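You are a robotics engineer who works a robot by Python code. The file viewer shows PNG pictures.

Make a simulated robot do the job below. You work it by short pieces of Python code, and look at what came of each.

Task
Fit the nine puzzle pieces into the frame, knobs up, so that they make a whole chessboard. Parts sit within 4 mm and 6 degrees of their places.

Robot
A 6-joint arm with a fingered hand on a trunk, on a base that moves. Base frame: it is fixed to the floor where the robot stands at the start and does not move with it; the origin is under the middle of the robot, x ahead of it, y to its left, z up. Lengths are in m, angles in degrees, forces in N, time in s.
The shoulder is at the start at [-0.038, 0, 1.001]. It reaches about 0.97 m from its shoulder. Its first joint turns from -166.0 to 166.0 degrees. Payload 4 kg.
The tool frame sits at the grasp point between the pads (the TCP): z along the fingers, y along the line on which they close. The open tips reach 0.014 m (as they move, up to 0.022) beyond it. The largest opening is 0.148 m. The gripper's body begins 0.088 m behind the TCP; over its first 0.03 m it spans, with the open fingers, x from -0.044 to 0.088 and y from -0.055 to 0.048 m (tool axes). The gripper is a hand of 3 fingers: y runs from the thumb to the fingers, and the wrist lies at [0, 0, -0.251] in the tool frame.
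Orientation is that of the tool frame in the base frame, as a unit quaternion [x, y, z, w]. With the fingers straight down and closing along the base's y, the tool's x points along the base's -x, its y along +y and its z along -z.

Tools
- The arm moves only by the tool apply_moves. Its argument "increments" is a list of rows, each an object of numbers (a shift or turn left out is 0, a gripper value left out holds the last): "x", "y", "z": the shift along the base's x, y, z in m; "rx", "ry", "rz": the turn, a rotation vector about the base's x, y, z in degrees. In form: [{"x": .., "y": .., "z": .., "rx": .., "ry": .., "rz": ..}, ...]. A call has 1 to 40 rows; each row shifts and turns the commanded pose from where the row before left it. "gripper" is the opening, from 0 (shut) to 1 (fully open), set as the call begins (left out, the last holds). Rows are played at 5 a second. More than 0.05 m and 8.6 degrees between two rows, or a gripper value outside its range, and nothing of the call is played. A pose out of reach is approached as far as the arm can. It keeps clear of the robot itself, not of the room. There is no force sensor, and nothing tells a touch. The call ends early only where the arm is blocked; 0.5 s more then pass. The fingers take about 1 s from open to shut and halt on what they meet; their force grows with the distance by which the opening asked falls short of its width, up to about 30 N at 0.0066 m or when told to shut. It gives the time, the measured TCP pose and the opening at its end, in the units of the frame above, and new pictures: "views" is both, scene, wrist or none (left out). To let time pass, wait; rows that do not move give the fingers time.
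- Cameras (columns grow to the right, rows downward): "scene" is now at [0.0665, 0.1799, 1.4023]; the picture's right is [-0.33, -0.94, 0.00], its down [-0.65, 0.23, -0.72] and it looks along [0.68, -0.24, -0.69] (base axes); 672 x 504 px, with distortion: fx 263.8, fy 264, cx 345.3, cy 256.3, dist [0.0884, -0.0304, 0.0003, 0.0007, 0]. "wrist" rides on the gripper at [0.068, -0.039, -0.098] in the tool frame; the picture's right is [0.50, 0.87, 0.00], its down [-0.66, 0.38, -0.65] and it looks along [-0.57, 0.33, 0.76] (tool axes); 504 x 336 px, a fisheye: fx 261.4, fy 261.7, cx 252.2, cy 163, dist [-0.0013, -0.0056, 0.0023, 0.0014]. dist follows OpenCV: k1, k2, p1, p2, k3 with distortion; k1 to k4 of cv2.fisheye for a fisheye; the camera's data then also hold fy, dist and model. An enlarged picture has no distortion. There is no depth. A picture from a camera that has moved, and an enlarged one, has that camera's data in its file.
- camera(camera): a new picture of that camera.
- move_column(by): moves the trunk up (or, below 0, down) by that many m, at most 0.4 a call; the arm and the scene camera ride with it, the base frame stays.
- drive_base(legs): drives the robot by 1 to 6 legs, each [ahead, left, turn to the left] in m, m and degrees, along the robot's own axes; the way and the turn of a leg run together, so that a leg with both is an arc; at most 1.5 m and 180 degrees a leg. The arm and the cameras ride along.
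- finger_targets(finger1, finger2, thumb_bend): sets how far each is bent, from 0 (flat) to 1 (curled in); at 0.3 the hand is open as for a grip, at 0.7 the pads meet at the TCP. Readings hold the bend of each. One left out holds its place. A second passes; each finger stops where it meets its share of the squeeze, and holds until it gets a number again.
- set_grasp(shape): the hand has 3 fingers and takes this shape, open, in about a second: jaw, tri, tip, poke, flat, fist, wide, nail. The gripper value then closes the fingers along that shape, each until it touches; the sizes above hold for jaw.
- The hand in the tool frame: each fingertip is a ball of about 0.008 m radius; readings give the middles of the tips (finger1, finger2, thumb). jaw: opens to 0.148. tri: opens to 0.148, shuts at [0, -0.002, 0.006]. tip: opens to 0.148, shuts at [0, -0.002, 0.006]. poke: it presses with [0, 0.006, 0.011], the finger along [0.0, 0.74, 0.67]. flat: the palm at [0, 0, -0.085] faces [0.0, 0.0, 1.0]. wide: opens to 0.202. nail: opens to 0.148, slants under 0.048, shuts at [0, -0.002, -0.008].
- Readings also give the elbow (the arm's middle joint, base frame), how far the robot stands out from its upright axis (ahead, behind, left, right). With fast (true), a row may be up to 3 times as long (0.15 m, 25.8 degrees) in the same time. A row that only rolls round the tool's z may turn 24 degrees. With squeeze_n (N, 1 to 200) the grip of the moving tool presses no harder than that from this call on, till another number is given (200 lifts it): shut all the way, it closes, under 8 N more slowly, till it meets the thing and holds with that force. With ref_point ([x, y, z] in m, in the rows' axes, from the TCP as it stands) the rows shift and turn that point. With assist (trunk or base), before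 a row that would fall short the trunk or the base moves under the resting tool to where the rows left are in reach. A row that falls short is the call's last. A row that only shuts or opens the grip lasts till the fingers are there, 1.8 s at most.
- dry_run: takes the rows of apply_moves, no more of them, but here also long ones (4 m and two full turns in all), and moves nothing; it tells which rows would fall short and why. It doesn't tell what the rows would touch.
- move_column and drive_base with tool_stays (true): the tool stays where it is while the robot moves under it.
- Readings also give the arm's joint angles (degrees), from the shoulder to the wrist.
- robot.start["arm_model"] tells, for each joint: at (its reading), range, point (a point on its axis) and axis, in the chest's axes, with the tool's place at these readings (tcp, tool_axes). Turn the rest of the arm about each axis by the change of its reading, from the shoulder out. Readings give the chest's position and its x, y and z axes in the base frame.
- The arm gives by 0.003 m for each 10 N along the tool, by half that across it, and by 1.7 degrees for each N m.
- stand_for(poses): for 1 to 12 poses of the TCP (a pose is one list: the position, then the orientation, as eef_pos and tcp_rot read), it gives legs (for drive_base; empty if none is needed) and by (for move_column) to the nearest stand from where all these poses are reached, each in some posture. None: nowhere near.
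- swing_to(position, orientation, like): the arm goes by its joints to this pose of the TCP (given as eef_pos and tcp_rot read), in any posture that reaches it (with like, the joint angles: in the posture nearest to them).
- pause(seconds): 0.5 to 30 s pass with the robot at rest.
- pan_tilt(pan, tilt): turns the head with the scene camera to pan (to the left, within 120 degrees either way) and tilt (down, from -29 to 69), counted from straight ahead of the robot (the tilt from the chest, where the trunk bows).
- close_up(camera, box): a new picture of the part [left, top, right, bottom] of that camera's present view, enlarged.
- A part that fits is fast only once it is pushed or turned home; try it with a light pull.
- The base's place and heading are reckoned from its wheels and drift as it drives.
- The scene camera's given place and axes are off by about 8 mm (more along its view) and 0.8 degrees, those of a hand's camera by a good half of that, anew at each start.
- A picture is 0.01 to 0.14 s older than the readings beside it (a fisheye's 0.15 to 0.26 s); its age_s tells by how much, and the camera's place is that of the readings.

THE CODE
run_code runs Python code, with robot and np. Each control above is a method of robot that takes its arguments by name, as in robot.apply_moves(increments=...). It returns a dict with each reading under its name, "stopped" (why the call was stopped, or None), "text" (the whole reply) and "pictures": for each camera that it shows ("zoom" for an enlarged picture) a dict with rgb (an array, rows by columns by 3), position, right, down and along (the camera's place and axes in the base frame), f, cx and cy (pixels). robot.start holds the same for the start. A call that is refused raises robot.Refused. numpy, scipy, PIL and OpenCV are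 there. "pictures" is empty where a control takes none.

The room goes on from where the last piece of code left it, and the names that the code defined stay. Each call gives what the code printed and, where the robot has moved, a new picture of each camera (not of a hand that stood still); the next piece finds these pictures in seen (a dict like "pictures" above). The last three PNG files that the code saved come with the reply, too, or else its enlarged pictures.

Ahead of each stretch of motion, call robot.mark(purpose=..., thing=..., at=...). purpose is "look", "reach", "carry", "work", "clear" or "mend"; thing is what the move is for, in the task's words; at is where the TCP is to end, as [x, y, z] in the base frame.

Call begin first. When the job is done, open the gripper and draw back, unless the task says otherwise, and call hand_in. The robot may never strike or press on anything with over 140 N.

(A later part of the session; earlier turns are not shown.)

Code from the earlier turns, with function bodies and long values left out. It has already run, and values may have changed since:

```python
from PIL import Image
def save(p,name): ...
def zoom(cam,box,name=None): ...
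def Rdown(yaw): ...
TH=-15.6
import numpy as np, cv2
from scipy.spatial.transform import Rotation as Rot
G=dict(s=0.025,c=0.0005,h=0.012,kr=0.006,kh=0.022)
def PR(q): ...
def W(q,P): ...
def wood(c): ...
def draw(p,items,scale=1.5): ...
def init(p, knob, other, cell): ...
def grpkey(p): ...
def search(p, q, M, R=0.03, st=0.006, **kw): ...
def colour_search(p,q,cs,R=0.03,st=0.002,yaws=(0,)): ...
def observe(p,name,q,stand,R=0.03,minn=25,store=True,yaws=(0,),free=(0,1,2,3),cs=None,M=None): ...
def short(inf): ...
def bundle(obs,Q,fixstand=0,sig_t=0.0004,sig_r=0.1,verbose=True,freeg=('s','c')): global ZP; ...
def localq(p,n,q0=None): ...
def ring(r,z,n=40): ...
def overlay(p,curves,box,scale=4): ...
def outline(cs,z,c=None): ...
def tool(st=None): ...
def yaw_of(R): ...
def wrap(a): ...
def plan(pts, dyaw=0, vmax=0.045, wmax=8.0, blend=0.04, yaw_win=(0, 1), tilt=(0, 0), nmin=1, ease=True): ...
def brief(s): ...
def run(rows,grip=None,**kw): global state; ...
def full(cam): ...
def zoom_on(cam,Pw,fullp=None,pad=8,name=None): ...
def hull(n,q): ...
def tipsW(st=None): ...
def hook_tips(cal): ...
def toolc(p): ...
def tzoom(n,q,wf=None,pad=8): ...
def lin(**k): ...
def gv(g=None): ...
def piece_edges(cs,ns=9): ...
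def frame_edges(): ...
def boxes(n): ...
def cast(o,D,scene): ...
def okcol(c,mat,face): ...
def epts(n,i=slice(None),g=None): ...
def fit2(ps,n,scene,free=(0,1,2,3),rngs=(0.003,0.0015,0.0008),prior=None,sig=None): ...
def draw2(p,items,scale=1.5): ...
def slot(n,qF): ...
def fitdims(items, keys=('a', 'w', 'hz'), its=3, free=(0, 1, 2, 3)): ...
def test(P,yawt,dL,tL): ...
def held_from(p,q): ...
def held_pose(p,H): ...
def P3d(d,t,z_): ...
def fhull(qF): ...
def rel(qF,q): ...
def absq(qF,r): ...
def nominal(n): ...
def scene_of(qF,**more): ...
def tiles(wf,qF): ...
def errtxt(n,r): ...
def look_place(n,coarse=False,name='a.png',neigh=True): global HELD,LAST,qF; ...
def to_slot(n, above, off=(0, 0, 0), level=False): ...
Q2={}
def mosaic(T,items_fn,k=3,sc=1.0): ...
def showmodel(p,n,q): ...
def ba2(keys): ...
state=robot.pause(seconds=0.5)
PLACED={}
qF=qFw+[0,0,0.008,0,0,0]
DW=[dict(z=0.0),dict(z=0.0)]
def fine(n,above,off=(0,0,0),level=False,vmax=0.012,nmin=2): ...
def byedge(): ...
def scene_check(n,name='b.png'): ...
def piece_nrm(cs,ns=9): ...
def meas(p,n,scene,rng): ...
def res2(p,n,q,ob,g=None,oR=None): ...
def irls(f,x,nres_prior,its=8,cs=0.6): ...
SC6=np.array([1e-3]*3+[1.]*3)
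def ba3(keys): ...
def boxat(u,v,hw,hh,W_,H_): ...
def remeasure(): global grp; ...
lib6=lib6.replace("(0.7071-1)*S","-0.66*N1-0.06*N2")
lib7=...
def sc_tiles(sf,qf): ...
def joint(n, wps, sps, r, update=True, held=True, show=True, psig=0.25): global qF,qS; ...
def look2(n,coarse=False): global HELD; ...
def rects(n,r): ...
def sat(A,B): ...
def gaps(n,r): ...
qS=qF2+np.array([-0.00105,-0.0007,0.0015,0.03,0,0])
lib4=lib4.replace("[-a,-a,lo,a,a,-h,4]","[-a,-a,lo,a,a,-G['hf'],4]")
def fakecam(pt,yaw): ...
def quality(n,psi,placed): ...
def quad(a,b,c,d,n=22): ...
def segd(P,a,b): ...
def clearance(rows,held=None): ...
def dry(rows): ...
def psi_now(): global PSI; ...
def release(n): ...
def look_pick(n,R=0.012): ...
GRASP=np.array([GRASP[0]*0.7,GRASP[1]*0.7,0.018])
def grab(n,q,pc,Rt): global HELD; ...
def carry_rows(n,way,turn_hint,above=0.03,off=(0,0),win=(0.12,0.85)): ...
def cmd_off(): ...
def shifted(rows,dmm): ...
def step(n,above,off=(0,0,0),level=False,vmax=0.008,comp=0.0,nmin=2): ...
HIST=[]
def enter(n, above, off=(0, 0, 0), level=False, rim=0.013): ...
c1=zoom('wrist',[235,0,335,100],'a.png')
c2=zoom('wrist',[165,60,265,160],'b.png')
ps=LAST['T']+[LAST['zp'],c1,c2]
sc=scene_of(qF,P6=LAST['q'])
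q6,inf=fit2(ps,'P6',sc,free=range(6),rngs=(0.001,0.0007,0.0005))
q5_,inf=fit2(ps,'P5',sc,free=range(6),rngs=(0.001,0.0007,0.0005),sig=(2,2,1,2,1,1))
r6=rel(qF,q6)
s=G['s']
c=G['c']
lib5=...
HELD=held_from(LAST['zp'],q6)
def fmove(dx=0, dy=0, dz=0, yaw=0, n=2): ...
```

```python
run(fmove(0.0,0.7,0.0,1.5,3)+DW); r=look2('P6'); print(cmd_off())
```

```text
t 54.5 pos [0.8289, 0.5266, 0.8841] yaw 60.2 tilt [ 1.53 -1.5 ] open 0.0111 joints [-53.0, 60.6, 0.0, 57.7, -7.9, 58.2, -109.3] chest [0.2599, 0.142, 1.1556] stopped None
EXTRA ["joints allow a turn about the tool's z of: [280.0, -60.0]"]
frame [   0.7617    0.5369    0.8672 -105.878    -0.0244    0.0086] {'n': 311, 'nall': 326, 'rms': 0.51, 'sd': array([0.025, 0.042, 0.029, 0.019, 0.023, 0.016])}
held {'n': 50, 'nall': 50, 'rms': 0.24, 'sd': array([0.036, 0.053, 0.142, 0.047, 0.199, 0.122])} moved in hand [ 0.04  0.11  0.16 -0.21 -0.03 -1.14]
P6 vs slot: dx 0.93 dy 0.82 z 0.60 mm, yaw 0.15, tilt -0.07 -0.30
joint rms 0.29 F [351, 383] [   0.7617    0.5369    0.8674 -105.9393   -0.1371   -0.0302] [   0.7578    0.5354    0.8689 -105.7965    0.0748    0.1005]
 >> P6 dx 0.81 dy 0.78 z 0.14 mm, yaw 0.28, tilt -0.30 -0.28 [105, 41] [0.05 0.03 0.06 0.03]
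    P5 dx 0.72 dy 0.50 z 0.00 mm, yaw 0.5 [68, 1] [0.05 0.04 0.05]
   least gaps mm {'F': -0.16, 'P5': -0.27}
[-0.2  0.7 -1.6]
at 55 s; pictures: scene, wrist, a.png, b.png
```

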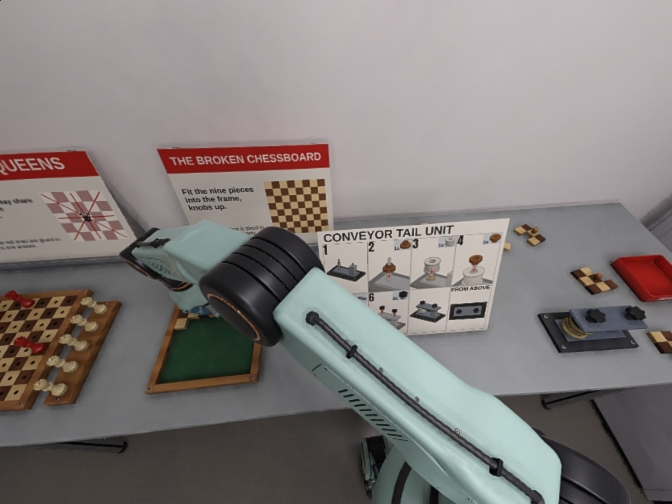

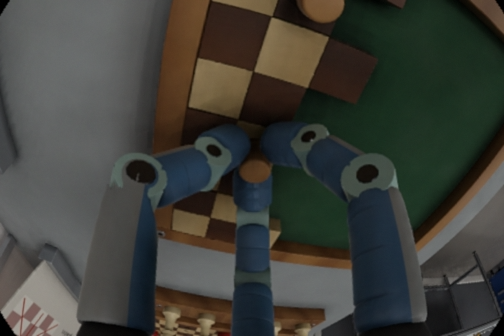

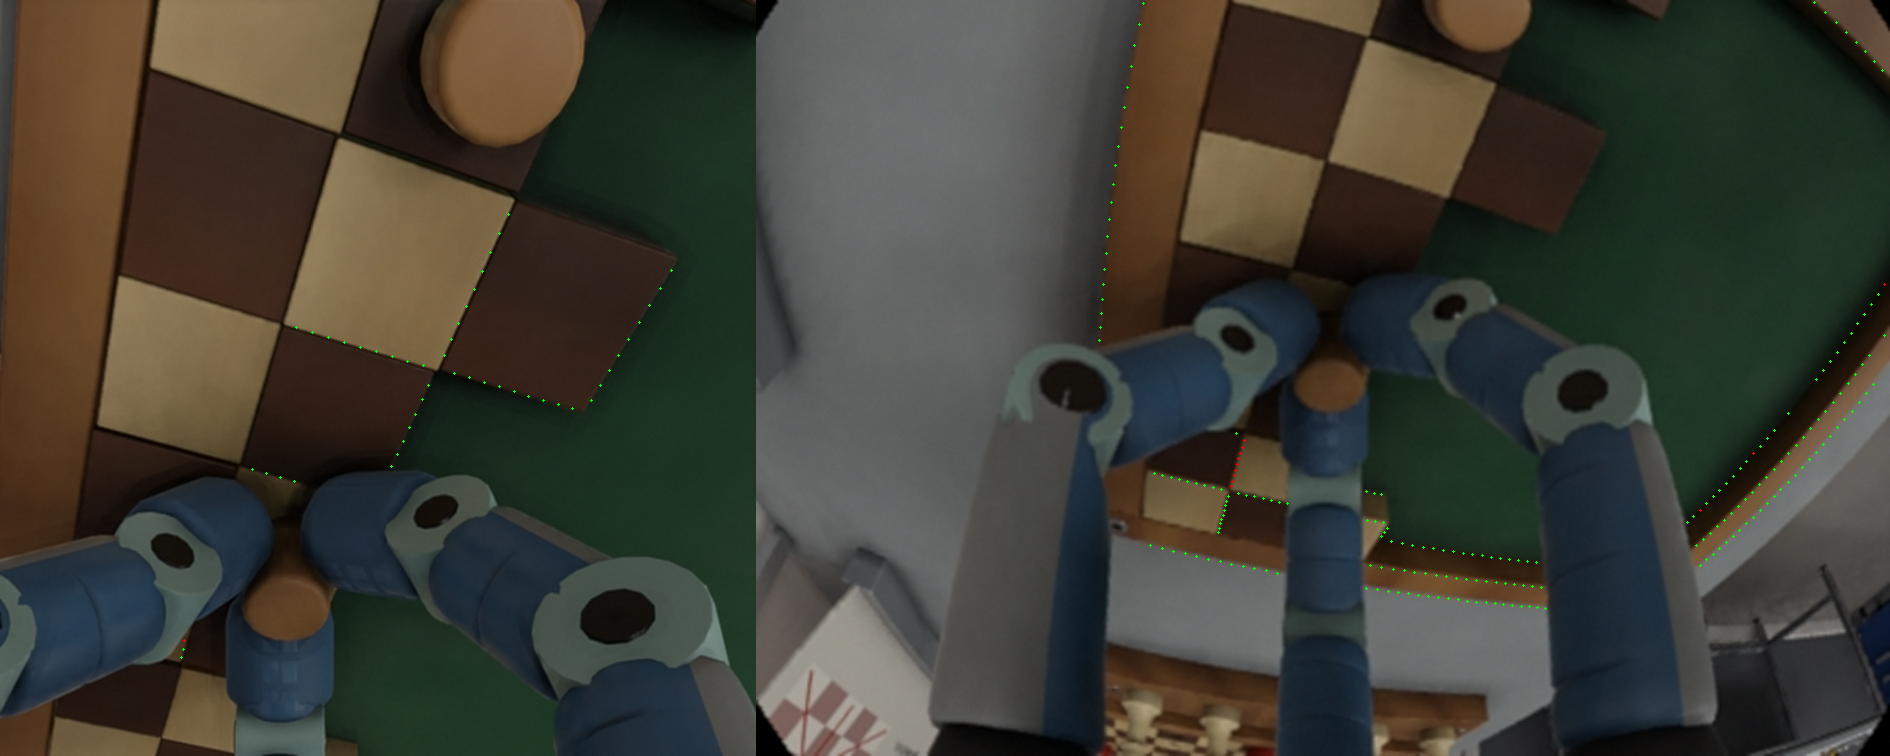

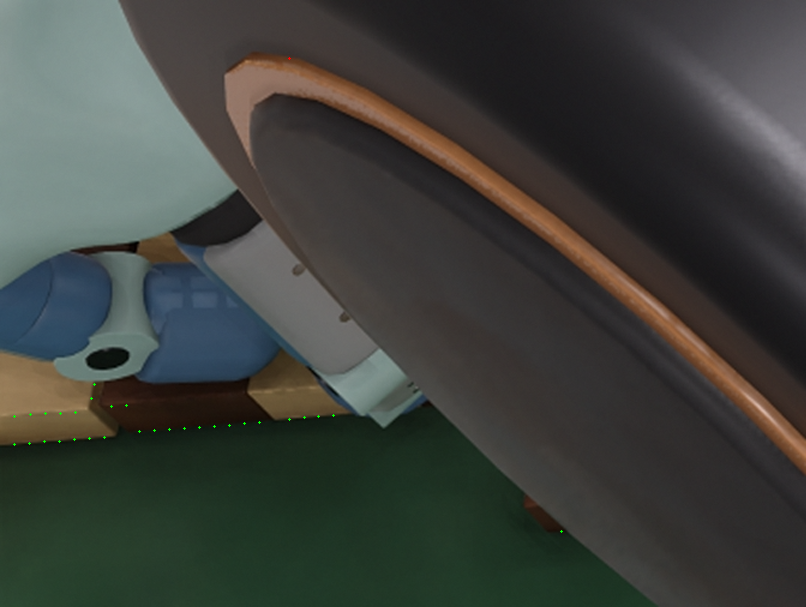

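```python
run(fmove(-0.5,0,0,-0.2,2)+DW[:1])
LAST['r']=LAST['r']+np.array([-0.0007,0,0,0,0,0])
release('P6')
def level_tilt():
    R=tool()[1]; zt=R.as_matrix()[:,2]; ax=np.cross(zt,[0,0,-1]); return np.degrees(ax[:2])
def reach_rows(n,psi,way,hover=0.075,win=(0.12,0.85)):
    p0,_=tool(); hv=Q2[n][:3].copy(); hv[2]=0.862+hover; hv[:2]-=Rdown(psi+TH).apply(GRASP)[:2]
    return plan([p0,p0+[0,0,0.10]]+[P3d(*w) for w in way]+[hv+[0,0,0.1],hv],dyaw=psi-psi_now(),yaw_win=win,blend=0.07,vmax=0.049,tilt=(0,0))
def with_level(rows):
    # take the hand's lean out in the second to fifth rows, once it is clear of the knob
    tl=level_tilt(); rows=[dict(r) for r in rows]; yaw=0
    for i,r in enumerate(rows):
        if 2<=i<5:
            v=Rot.from_euler('z',yaw,degrees=True).apply([tl[0]/3,tl[1]/3,0]); r['rx']+=float(v[0]); r['ry']+=float(v[1])
        yaw+=r['rz']
    return rows
rows=with_level(reach_rows('P8',-82,[(0.32,0.60,1.19),(0.37,0.2,1.19),(0.25,-0.15,1.19)]))
clearance(rows); print(dry(rows), level_tilt())
```

```text
t 55.2 pos [0.8288, 0.5266, 0.884] yaw 60.2 tilt [ 1.53 -1.5 ] open 0.0111 joints [-53.0, 60.6, 0.0, 57.7, -7.9, 58.2, -109.3] chest [0.2599, 0.142, 1.1556] stopped None
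EXTRA ["joints allow a turn about the tool's z of: [280.0, -60.0]"]
t 56.4 pos [0.8289, 0.5266, 0.8844] yaw 60.2 tilt [ 1.53 -1.5 ] open 0.0321 joints [-53.0, 60.6, 0.0, 57.7, -7.9, 58.3, -109.3] chest [0.2599, 0.1419, 1.1556] stopped None
EXTRA ["joints allow a turn about the tool's z of: [280.0, -60.0]"]
joint rms 0.3 F [350, 360] [   0.7619    0.5366    0.8676 -105.9042   -0.0857   -0.0043] [   0.7579    0.5355    0.8684 -105.7909    0.1525    0.1025]
    P5 dx 0.98 dy 0.24 z 0.00 mm, yaw 0.8 [44, 0] [0.04 0.05 0.06]
    P6 dx 0.68 dy 0.64 z 0.00 mm, yaw 0.3 [83, 46] [0.03 0.02 0.03]
   gaps {'F': -0.09, 'P5': -0.81}
rows 34 clear {'card': (0.045, 'tips'), 'conveyor': (0.039, 'hand')} reach 0.669 yaw_rel -21..27
True [1.4978 1.5296]
at 56 s; pictures: scene, wrist, 422_zoom.png, 423_zoom.png, 424_zoom.png
```

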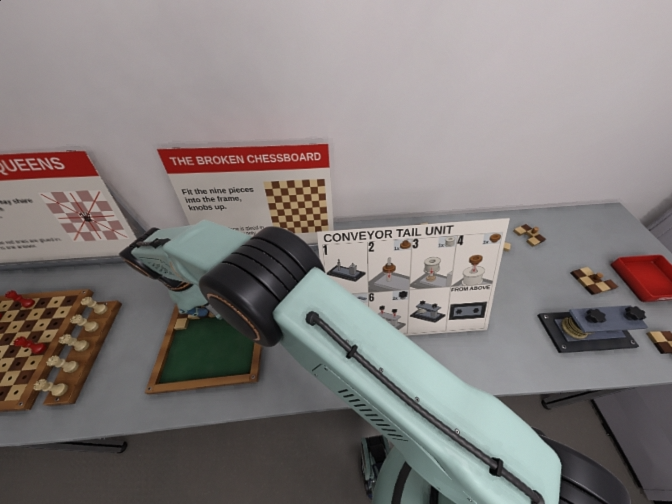

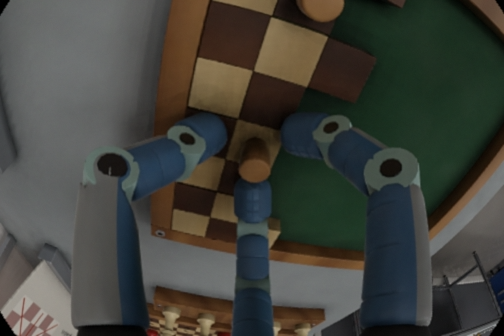

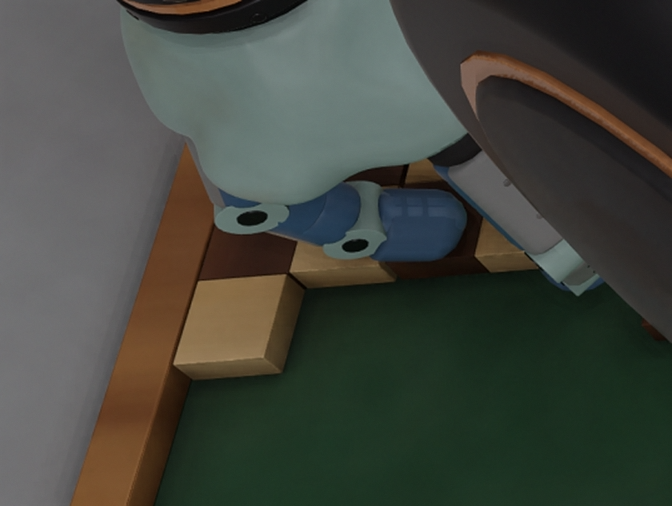

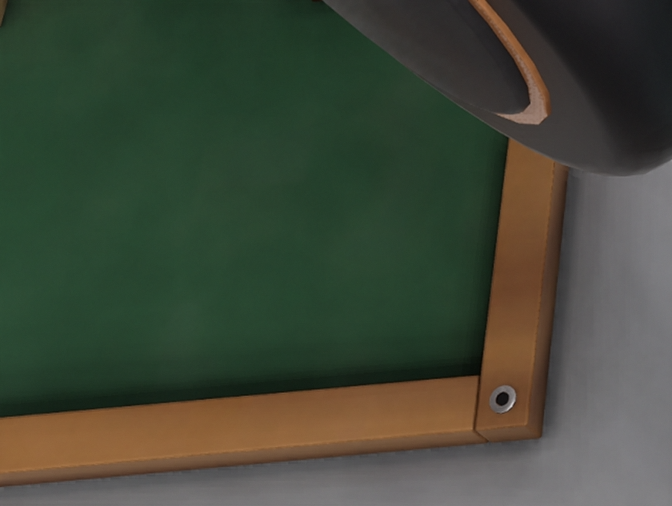

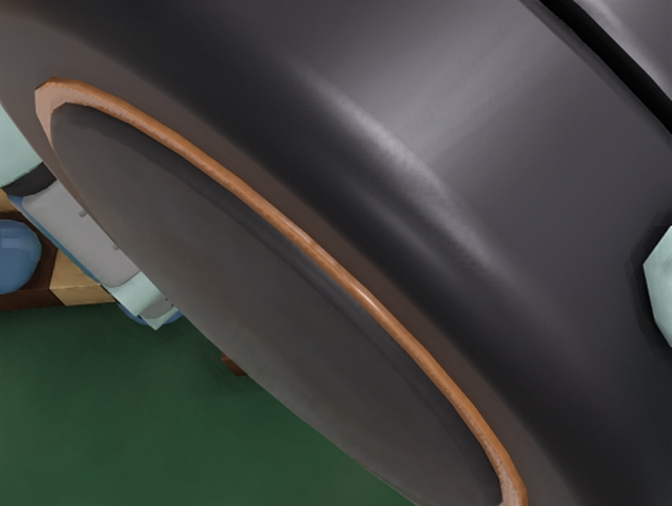

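```python
robot.mark(purpose='reach',thing='puzzle piece (six squares, front)',at=[float(x) for x in Q2['P8'][:3]+[0,0,0.02]])
run(rows+DW); print(cmd_off())
q,pc,Rt=look_pick('P8')
PLACED['P5']=nominal('P5')+np.array([0.00063,0.0003,0,0.1,0,0])
sps=sc_tiles(full('scene'),qS); joint(None,[],sps,None,update=False); save(zoom_on('scene',fhull(qS),pad=2),'b.png')
```

```text
t 63.7 pos [0.3383, -0.5237, 0.935] yaw -97.4 tilt [-0.4   0.11] open 0.031 joints [69.9, 56.2, 0.0, 60.6, 5.6, 61.5, -81.1] chest [0.26, 0.1422, 1.1556] stopped None
EXTRA ["joints allow a turn about the tool's z of: [250.0, -90.0]"]
[-1.5 -1.2 -0.2]
P8 at [   0.3384   -0.5241    0.8605 -107.6816    0.        0.    ] was [   0.3389   -0.5275    0.8602 -107.5296    0.        0.    ] 0.93 {'n': 108, 'nall': 110, 'rms': 0.53, 'sd': array([0.053, 0.066, 0.152, 0.063])} tool [ 0.3377 -0.5235  0.9335]
joint rms 0.24 F [0, 520] [   0.7619    0.5366    0.8676 -105.9042    0.        0.    ] [   0.7576    0.5352    0.8695 -105.796    -0.0415    0.0738]
    P5 dx 0.57 dy -0.19 z 0.00 mm, yaw 0.1 [0, 96] [0.03 0.04 0.05]
    P6 dx 0.61 dy 0.35 z 0.00 mm, yaw 0.2 [0, 223] [0.02 0.02 0.03]
at 64 s; pictures: scene, wrist, a.png, b.png
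```

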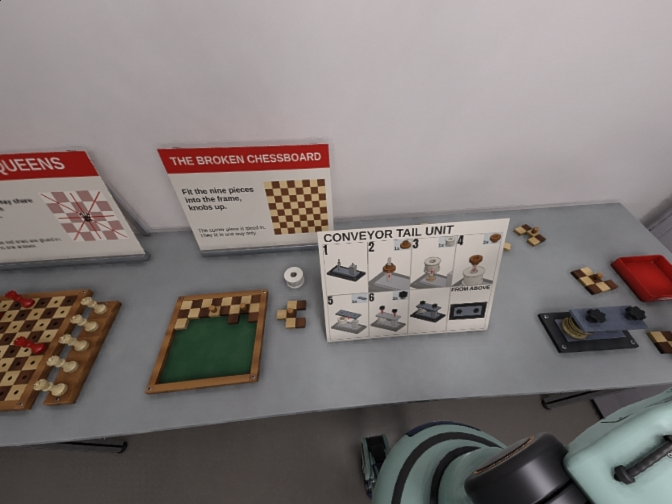

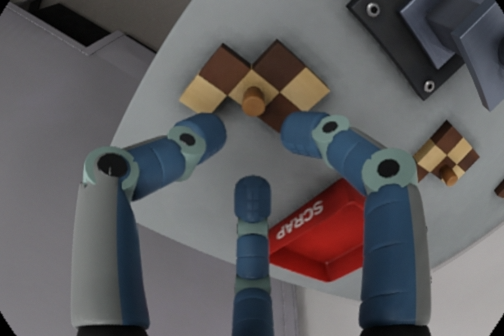

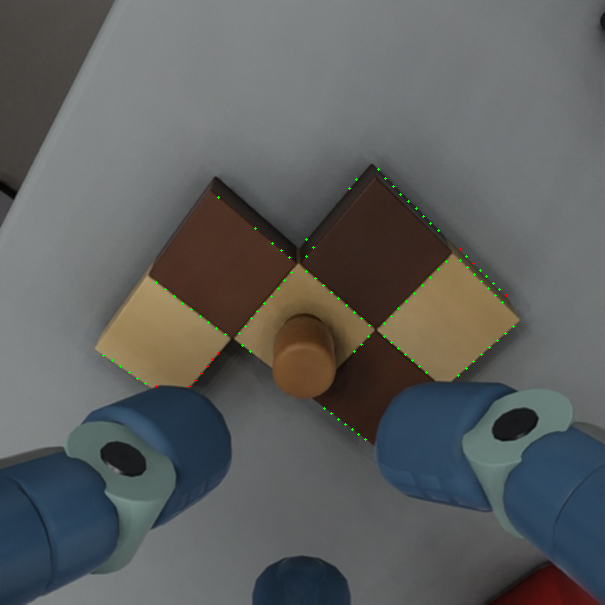

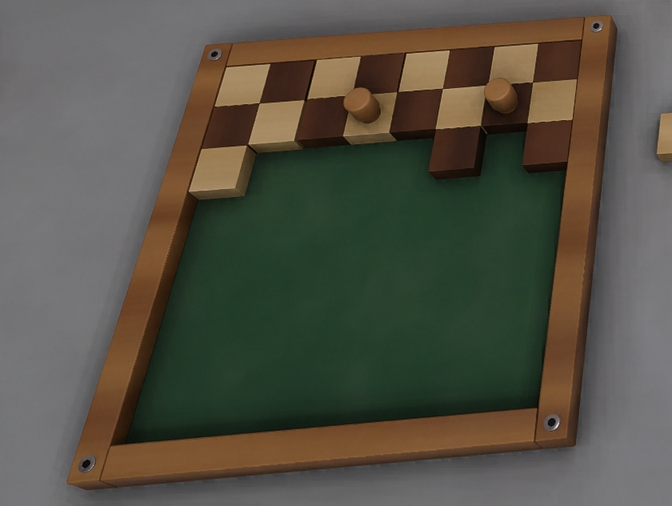

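```python
PLACED['P5']=nominal('P5')+np.array([0.00063,0.0002,0,0.1,0,0]); PLACED['P6']=nominal('P6')+np.array([0.00065,0.00055,0,0.2,0,0])
GRASP[2]=0.0205
def grab(n,q,pc,Rt):
    global HELD
    d=q[:3]-(pc+Rt@GRASP); print('down by',d)
    run(plan([np.zeros(3),[d[0],d[1],d[2]+0.025],d],vmax=0.02,blend=0.015)+DW)
    wf=full('wrist'); z=tzoom(n,q,wf); q1,inf=fit2(z,n,{n:q},rngs=(0.004,0.003,0.0015,0.001)); pc,Rt=toolc(z); e=Rt.T@(q1[:3]-pc); print('before closing',e,inf['n'],inf['rms'])
    assert 0.0155<e[2]<0.023 and np.hypot(*(e-GRASP)[:2])<0.004
    run([dict(z=0.0)],grip=0.0,squeeze_n=22); print(state['fingertips'])
    wf=full('wrist'); z=tzoom(n,q,wf); pc,Rt=toolc(z); q0=q1.copy(); q0[:2]=(pc+Rt@GRASP)[:2]
    q2,inf=fit2(z,n,{n:q0},free=(0,1,2,3),rngs=(0.003,0.002),sig=(2,2,1,5,1,1)); q2,inf=fit2(z,n,{n:q2},free=range(6),rngs=(0.0015,0.001),sig=(2,2,1,5,1,1))
    print('held',q2,short(inf),'in tool',Rt.T@(q2[:3]-pc)); HELD=held_from(z,q2)
    Image.fromarray(draw2(z,[(n,q2,inf['obs'][0])],1.2)).save('c.png'); assert 0.007<state['opening']<0.016 and inf['n']>25; return q2
qh=grab('P8',q,pc,Rt)
rows,tg=carry_rows('P8',[(0.22,-0.22,1.205),(0.37,0.2,1.205),(0.29,0.62,1.205)],-88,above=0.028,off=(0.002,-0.002))
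cl=clearance(rows,'P8'); ok=dry(rows)
if ok and cl>0.012 and len(rows)<=38:
    robot.mark(purpose='carry',thing='puzzle piece (six squares, front)',at=[float(x) for x in tg-[0,0,0.028]])
    run(rows+DW); print(cmd_off()); r=look2('P8',coarse=True)
```

```text
down by [-0.001   0.0008 -0.0525]
t 65.0 pos [0.336, -0.5248, 0.8839] yaw -97.5 tilt [-0.4   0.11] open 0.031 joints [69.6, 60.6, 0.0, 60.6, 5.9, 57.0, -81.3] chest [0.2599, 0.1421, 1.1556] stopped None
EXTRA ["joints allow a turn about the tool's z of: [250.0, -90.0]"]
before closing [0.0004 0.0022 0.0206] 83 0.62
t 66.3 pos [0.336, -0.5248, 0.8838] yaw -97.5 tilt [-0.4   0.11] open 0.0108 joints [69.6, 60.6, 0.0, 60.7, 5.9, 57.0, -81.3] chest [0.2599, 0.1419, 1.1555] stopped None
EXTRA ["joints allow a turn about the tool's z of: [250.0, -90.0]"]
[[0.0098, 0.0061, 0.0059], [-0.0097, 0.0058, 0.0052], [-0.0003, -0.0133, 0.0048]]
held [   0.3365   -0.5261    0.8603 -107.8356    0.7507   -0.3402] {'n': 92, 'nall': 95, 'rms': 0.65, 'sd': array([0.045, 0.065, 0.117, 0.082, 0.191, 0.163])} in tool [-0.0017  0.0007  0.0217]
turn -88.06862849255424 psi at end -170.01033614105944
rows 36 clear {'card': (0.045, 'piece'), 'conveyor': (0.019, 'hand')} reach 0.688 yaw_rel -228..-12
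t 74.1 pos [0.7916, 0.5936, 0.9188] yaw -185.3 tilt [0.02 0.46] open 0.0106 joints [-58.7, 60.7, 0.0, 52.0, -5.1, 64.2, 139.9] chest [0.2599, 0.142, 1.1556] stopped None
EXTRA ["joints allow a turn about the tool's z of: [30.0, -310.0]"]
[ 0.8  0.2 -0.8]
frame [   0.7601    0.5355    0.8684 -105.7814    0.0702   -0.0335] {'n': 291, 'nall': 342, 'rms': 0.48, 'sd': array([0.015, 0.012, 0.028, 0.008, 0.018, 0.016])}
held {'n': 89, 'nall': 91, 'rms': 0.43, 'sd': array([0.04 , 0.028, 0.084, 0.06 , 0.129, 0.161])} moved in hand [-0.02  0.39  2.05 -2.48 -0.72 -1.49]
P8 vs slot: dx 0.17 dy -0.54 z 30.80 mm, yaw -2.27, tilt -0.74 0.65
joint rms 0.41 F [444, 199] [   0.7601    0.5355    0.8685 -105.7628    0.1193   -0.0359] [   0.7579    0.5355    0.869  -105.8331   -0.0552    0.061 ]
 >> P8 dx 0.11 dy -0.49 z 30.79 mm, yaw -2.34, tilt -0.60 0.58 [207, 127] [0.02 0.02 0.04 0.02]
    P5 dx 0.56 dy 0.26 z 0.00 mm, yaw -0.0 [83, 0] [0.06 0.03 0.08]
    P6 dx 1.07 dy 0.65 z 0.00 mm, yaw 0.1 [167, 0] [0.03 0.02 0.03]
   least gaps mm {'F': -0.92, 'P6': 2.33}
at 74 s; pictures: scene, wrist, c.png, a.png, b.png
```

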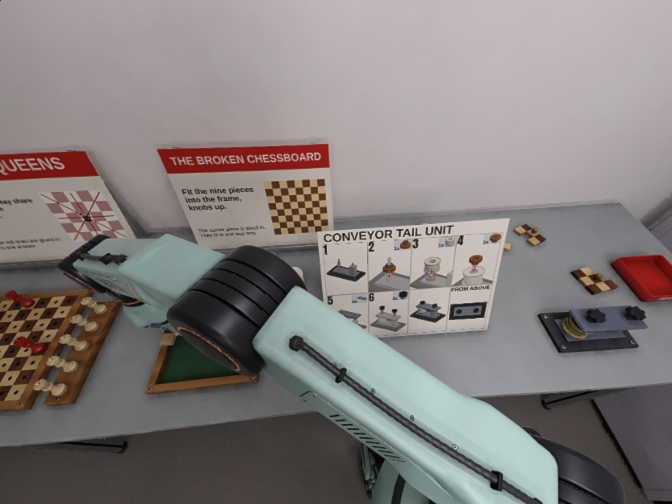

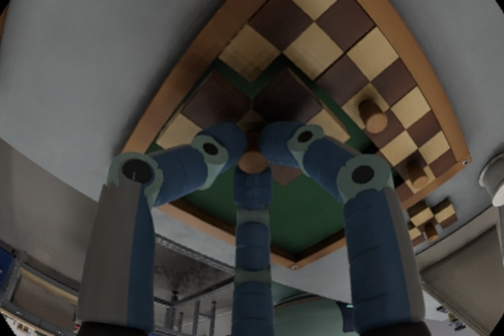

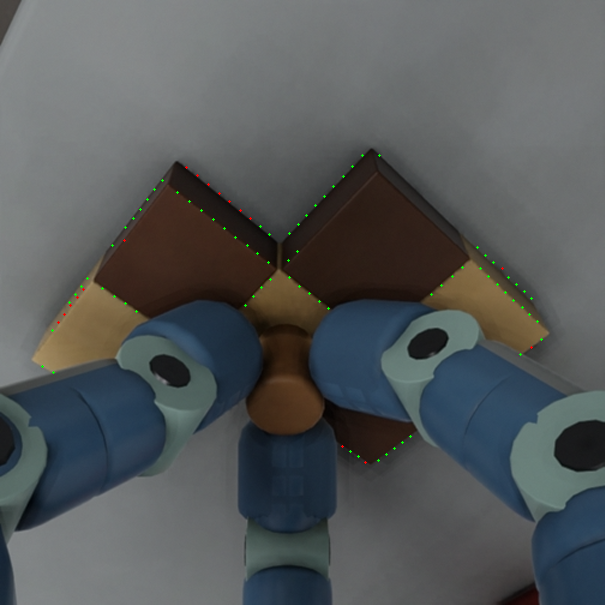

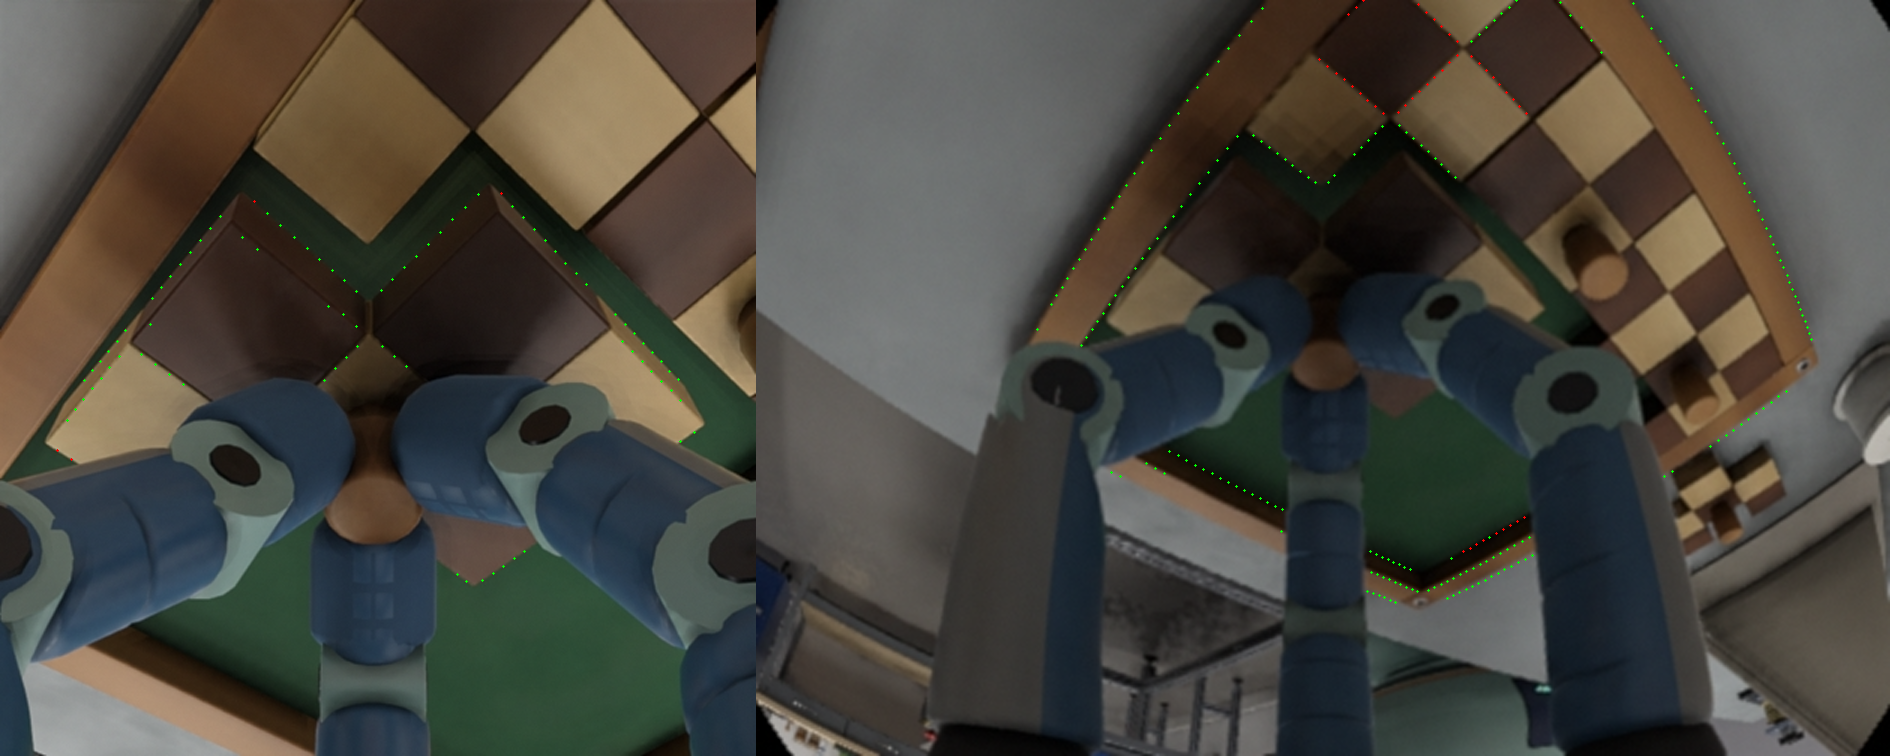

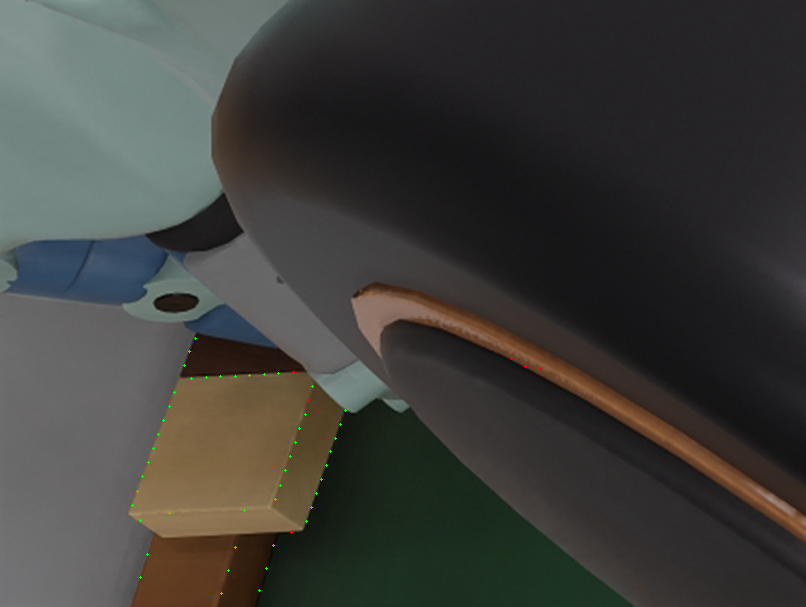

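```python
G['gi']=0.0
lib4=lib4.replace("GK=['s','c','h','a','w','hz','o','hf']","GK=['s','c','h','a','w','hz','o','hf','gi']").replace("A.append([lin(s=g[0],c=-n[0]*o),lin(s=g[1],c=-n[1]*o),lin(h=-bot)])","A.append([lin(s=g[0],c=-n[0]*o,gi=-n[0]*(1-o)),lin(s=g[1],c=-n[1]*o,gi=-n[1]*(1-o)),lin(h=-bot)])")
open('lib4.py','w').write(lib4); exec(lib4); exec(lib6)
HIST.append(dict(LAST,qF=qF.copy()))
def ba4(H,keys,placed_for):
    k=len(keys); GR=[]
    for h,pl in zip(H,placed_for):
        sc={'F':h['qF'],**{m:absq(h['qF'],PLACED[m]) for m in pl},h['n']:h['q']}
        GR.append((sc,[(p,m,meas(p,m,sc,0.0009)) for p in h['T']+[h['zp']] for m in sc]))
    idx=[];c=k
    for sc,L in GR:
        d={}
        for m in sc: n_=6 if (m=='F' or m==list(sc)[-1]) else 3; d[m]=slice(c,c+n_); c+=n_
        idx.append(d)
    def f(x):
        g=dict(G); g.update({kk:G[kk]+v/1000 for kk,v in zip(keys,x)}); out=[]
        for (sc,L),d in zip(GR,idx):
            qf=sc['F']+x[d['F']]*SC6; qq={'F':qf}
            for m in list(sc)[1:]:
                v=x[d[m]]; qq[m]=absq(qf,rel(sc['F'],sc[m])+(v if len(v)==6 else np.array([v[0],v[1],0,v[2],0,0]))*SC6)
            out+=[res2(p,m,qq[m],o,g) for p,m,o in L]
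        return np.concatenate(out+[x*0.3])
    x,r,sd=irls(f,np.zeros(c),c,its=5)
    print({kk:(round(float(G[kk]*1000+v),2),round(float(e),2)) for kk,v,e in zip(keys,x,sd)},'rms',(np.median(np.abs(r))*1.48).round(3),len(r))
    return {kk:float(G[kk]+v/1000) for kk,v in zip(keys,x)}
H=[HIST[0],HIST[-1]]; PLs=[['P5'],['P5','P6']]
g1=ba4(H,['a','w','hz','o','c','h','hf','gi'],PLs)
g2=ba4(H,['a','w','hz','o','c','h','hf','gi','bp','bf'],PLs)
cz=zoom('wrist',[215,0,315,100],'a.png')
```

```text
{'a': (104.53, 0.04), 'w': (15.66, 0.02), 'hz': (-0.06, 0.04), 'o': (-0.06, 0.03), 'c': (0.5, 0.01), 'h': (12.26, 0.05), 'hf': (12.27, 0.05), 'gi': (0.25, 0.01)} rms 0.297 1692
{'a': (104.6, 0.04), 'w': (15.66, 0.02), 'hz': (0.04, 0.09), 'o': (0.03, 0.04), 'c': (0.53, 0.01), 'h': (11.83, 0.12), 'hf': (12.12, 0.06), 'gi': (0.25, 0.01), 'bp': (-0.02, 0.11), 'bf': (0.7, 0.17)} rms 0.296 1694
at 74 s; pictures: a.png
```

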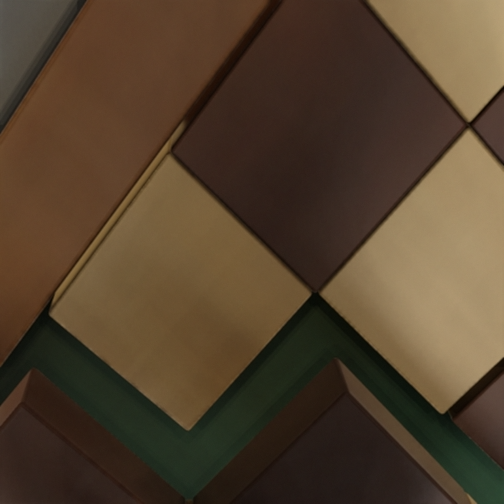

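```python
G.update(a=0.10453,w=0.01566,hz=0.0,o=0.0,c=0.0005,h=0.0121,hf=0.0122,gi=0.00025,bp=0.0003,bf=0.0008)
lib7=lib7.replace("if cam: ob[:,5]*=1.0","if cam and wps: ob[:,5]*=0.6"); open('lib7.py','w').write(lib7); exec(lib7)
r=look2('P8')
def down(n,above,off,level=False,rim=0.016,v=0.004):
    HIST.append(dict(LAST,qF=qF.copy()))
    rows=fine(n,rim,off=off,level=level,vmax=0.007,nmin=2); dz=above-rim; k=int(np.ceil(-dz/v))
    if k>0: rows+=[dict(z=dz/k)]*k
    run(rows+DW); r=look2(n); print('   target',np.array(off)*[1e3,1e3,1],above*1e3,cmd_off()); return r
r=down('P8',0.0018,(0.0018,-0.0020,0),level=True)
```

```text
frame [   0.7599    0.5354    0.8684 -105.7792    0.1585   -0.0738] {'n': 306, 'nall': 313, 'rms': 0.5, 'sd': array([0.016, 0.013, 0.032, 0.01 , 0.02 , 0.018])}
held {'n': 79, 'nall': 79, 'rms': 0.25, 'sd': array([0.026, 0.023, 0.056, 0.044, 0.09 , 0.123])} moved in hand [-0.1  -0.19 -0.17  0.04  0.67 -0.23]
P8 vs slot: dx -0.26 dy -0.28 z 30.72 mm, yaw -2.27, tilt -0.89 -0.13
joint rms 0.26 F [401, 197] [   0.7599    0.5354    0.8684 -105.7823    0.1649   -0.0678] [   0.7579    0.5351    0.8694 -105.81     -0.0446   -0.0284]
 >> P8 dx -0.26 dy -0.27 z 30.78 mm, yaw -2.28, tilt -0.86 -0.04 [171, 102] [0.02 0.02 0.04 0.03]
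    P5 dx 0.61 dy 0.15 z 0.00 mm, yaw -0.0 [11, 0] [0.12 0.06 0.16]
    P6 dx 0.88 dy 0.57 z 0.00 mm, yaw 0.2 [70, 0] [0.05 0.02 0.04]
   least gaps mm {'F': -0.73, 'P6': 2.45}
shift mm [ -2.52  -1.34 -14.77] turn 2.28 [-0.2  -0.84]
t 76.6 pos [0.7894, 0.5921, 0.8879] yaw -183.4 tilt [0.92 0.09] open 0.0106 joints [-58.9, 62.4, 0.0, 53.8, -6.3, 60.3, 139.1] chest [0.26, 0.142, 1.1556] stopped None
EXTRA ["joints allow a turn about the tool's z of: [30.0, -310.0]"]
frame [   0.7593    0.5339    0.8674 -105.7368    0.0888   -0.1568] {'n': 258, 'nall': 275, 'rms': 0.46, 'sd': array([0.031, 0.015, 0.032, 0.012, 0.015, 0.022])}
held {'n': 40, 'nall': 40, 'rms': 0.3, 'sd': array([0.079, 0.045, 0.113, 0.092, 0.118, 0.149])} moved in hand [ 0.22  0.23 -0.57 -0.05  0.05 -0.72]
P8 vs slot: dx 0.97 dy -1.68 z 0.20 mm, yaw -0.62, tilt -0.67 -0.27
joint rms 0.29 F [329, 222] [   0.7593    0.5339    0.8673 -105.7534    0.0707   -0.0965] [   0.7585    0.536     0.8679 -105.7813   -0.0536    0.0316]
 >> P8 dx 0.88 dy -1.71 z 0.50 mm, yaw -0.93, tilt -0.82 -0.17 [89, 76] [0.04 0.04 0.06 0.06]
    P5 dx 0.57 dy 0.02 z 0.00 mm, yaw -0.0 [9, 0] [0.16 0.07 0.16]
    P6 dx 0.75 dy 0.69 z 0.00 mm, yaw -0.0 [47, 0] [0.05 0.04 0.05]
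   least gaps mm {'F': 1.33, 'P6': 3.83}
   target [ 1.8 -2.   0. ] 1.8 [-0.1  0.6  1.1]
at 77 s; pictures: scene, wrist, a.png, b.png
```

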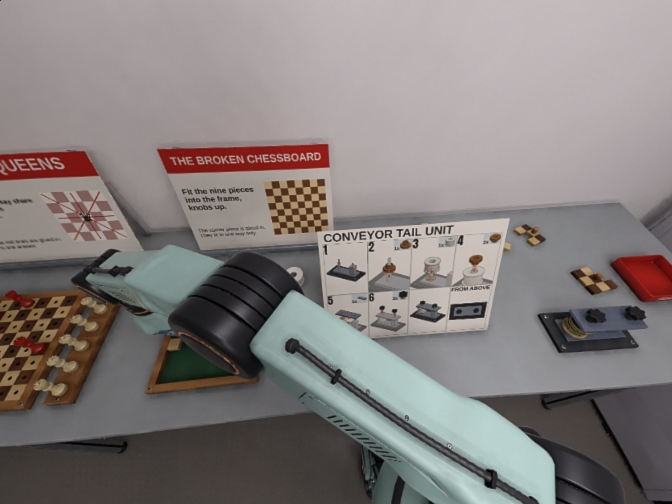

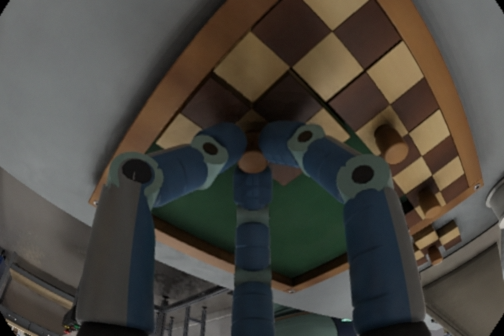

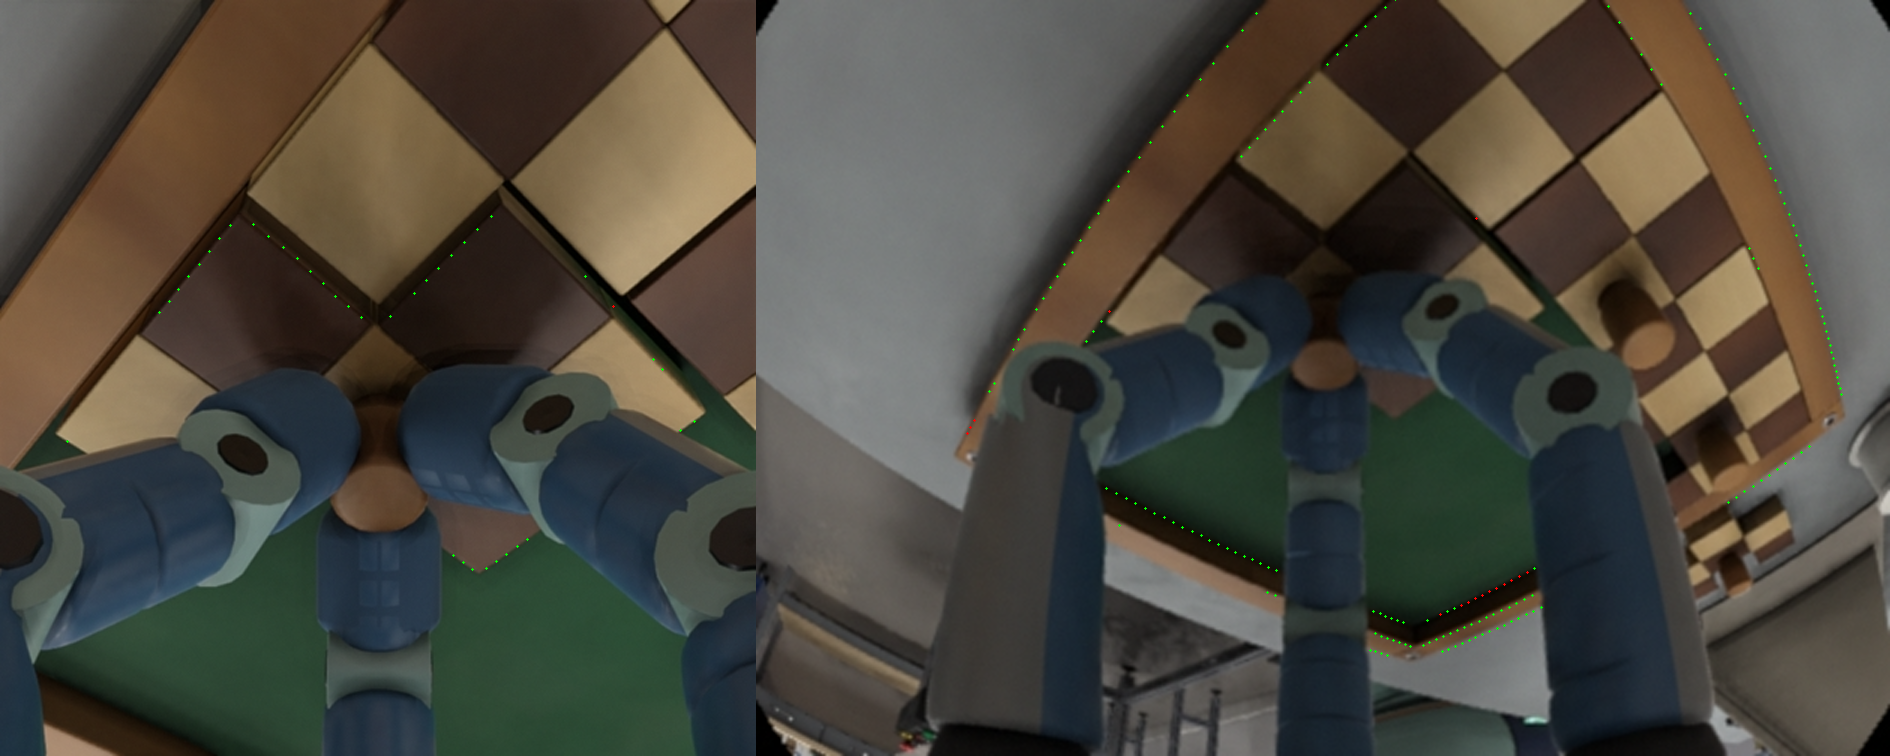

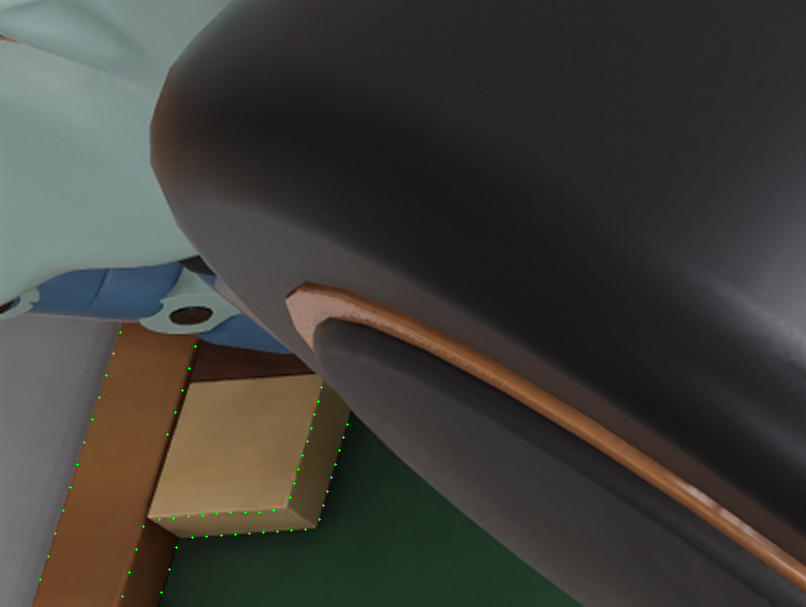

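```python
lib4=lib4.replace("Pw=W(q,epts(n)); T=EDG[n][1]@PR(q).T","Pw=W(q,epts(n,g=dict(G,gi=0.0))); T=EDG[n][1]@PR(q).T"); open('lib4.py','w').write(lib4); exec(lib4); exec(lib6)
r=look2('P8')
run(fine('P8',max(0.0003,LAST['r'][2]-0.0003),off=(-0.0008,0.0008,0),vmax=0.0015,nmin=3)+DW); r=look2('P8'); print(cmd_off())
```

```text
frame [   0.7595    0.5338    0.8672 -105.8295    0.0731   -0.0154] {'n': 325, 'nall': 339, 'rms': 0.54, 'sd': array([0.014, 0.015, 0.025, 0.009, 0.018, 0.014])}
held {'n': 50, 'nall': 50, 'rms': 0.35, 'sd': array([0.081, 0.046, 0.128, 0.088, 0.13 , 0.149])} moved in hand [ 0.03 -0.    0.17  0.45 -0.17  0.25]
P8 vs slot: dx 0.88 dy -1.96 z 0.76 mm, yaw -0.40, tilt -0.49 0.02
joint rms 0.31 F [394, 215] [   0.7595    0.5338    0.8672 -105.8354    0.0599    0.0061] [   0.7584    0.5357    0.8682 -105.841    -0.0083   -0.0171]
 >> P8 dx 0.76 dy -1.93 z 0.89 mm, yaw -0.51, tilt -0.36 0.07 [116, 100] [0.03 0.02 0.04 0.04]
    P5 dx 0.69 dy 0.07 z 0.00 mm, yaw -0.0 [70, 0] [0.05 0.03 0.07]
    P6 dx 0.62 dy 0.54 z 0.00 mm, yaw 0.1 [146, 0] [0.02 0.01 0.02]
   least gaps mm {'F': 1.44, 'P6': 3.54}
shift mm [ 3.08  0.76 -0.3 ] turn 0.51 [0. 0.]
t 78.3 pos [0.7935, 0.5949, 0.8891] yaw -182.9 tilt [ 0.92 -0.02] open 0.0108 joints [-58.7, 63.3, 0.0, 51.9, -6.2, 61.4, 138.3] chest [0.2597, 0.142, 1.1555] stopped None
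EXTRA ["joints allow a turn about the tool's z of: [30.0, -310.0]"]
frame [   0.7597    0.5343    0.8677 -105.7062    0.0463   -0.002 ] {'n': 279, 'nall': 290, 'rms': 0.5, 'sd': array([0.014, 0.029, 0.032, 0.011, 0.021, 0.015])}
held {'n': 21, 'nall': 21, 'rms': 0.3, 'sd': array([0.116, 0.064, 0.163, 0.091, 0.131, 0.151])} moved in hand [ 0.21  0.28  0.48 -0.15  0.71 -0.21]
P8 vs slot: dx -1.06 dy 0.93 z 1.49 mm, yaw -0.15, tilt -0.66 -0.66
joint rms 0.27 F [349, 215] [   0.7598    0.5343    0.8678 -105.6974    0.0945    0.0295] [   0.7581    0.5354    0.8686 -105.8055    0.0264    0.0215]
 >> P8 dx -0.91 dy 0.74 z 1.07 mm, yaw -0.07, tilt -0.40 -0.97 [66, 111] [0.03 0.03 0.04 0.04]
    P5 dx 0.80 dy -0.03 z 0.00 mm, yaw -0.1 [66, 0] [0.06 0.03 0.07]
    P6 dx 0.66 dy 0.48 z 0.00 mm, yaw 0.1 [116, 0] [0.02 0.02 0.04]
   least gaps mm {'F': -0.17, 'P6': 0.73}
[-0.2 -1.5 -0.1]
at 78 s; pictures: scene, wrist, a.png, b.png
```

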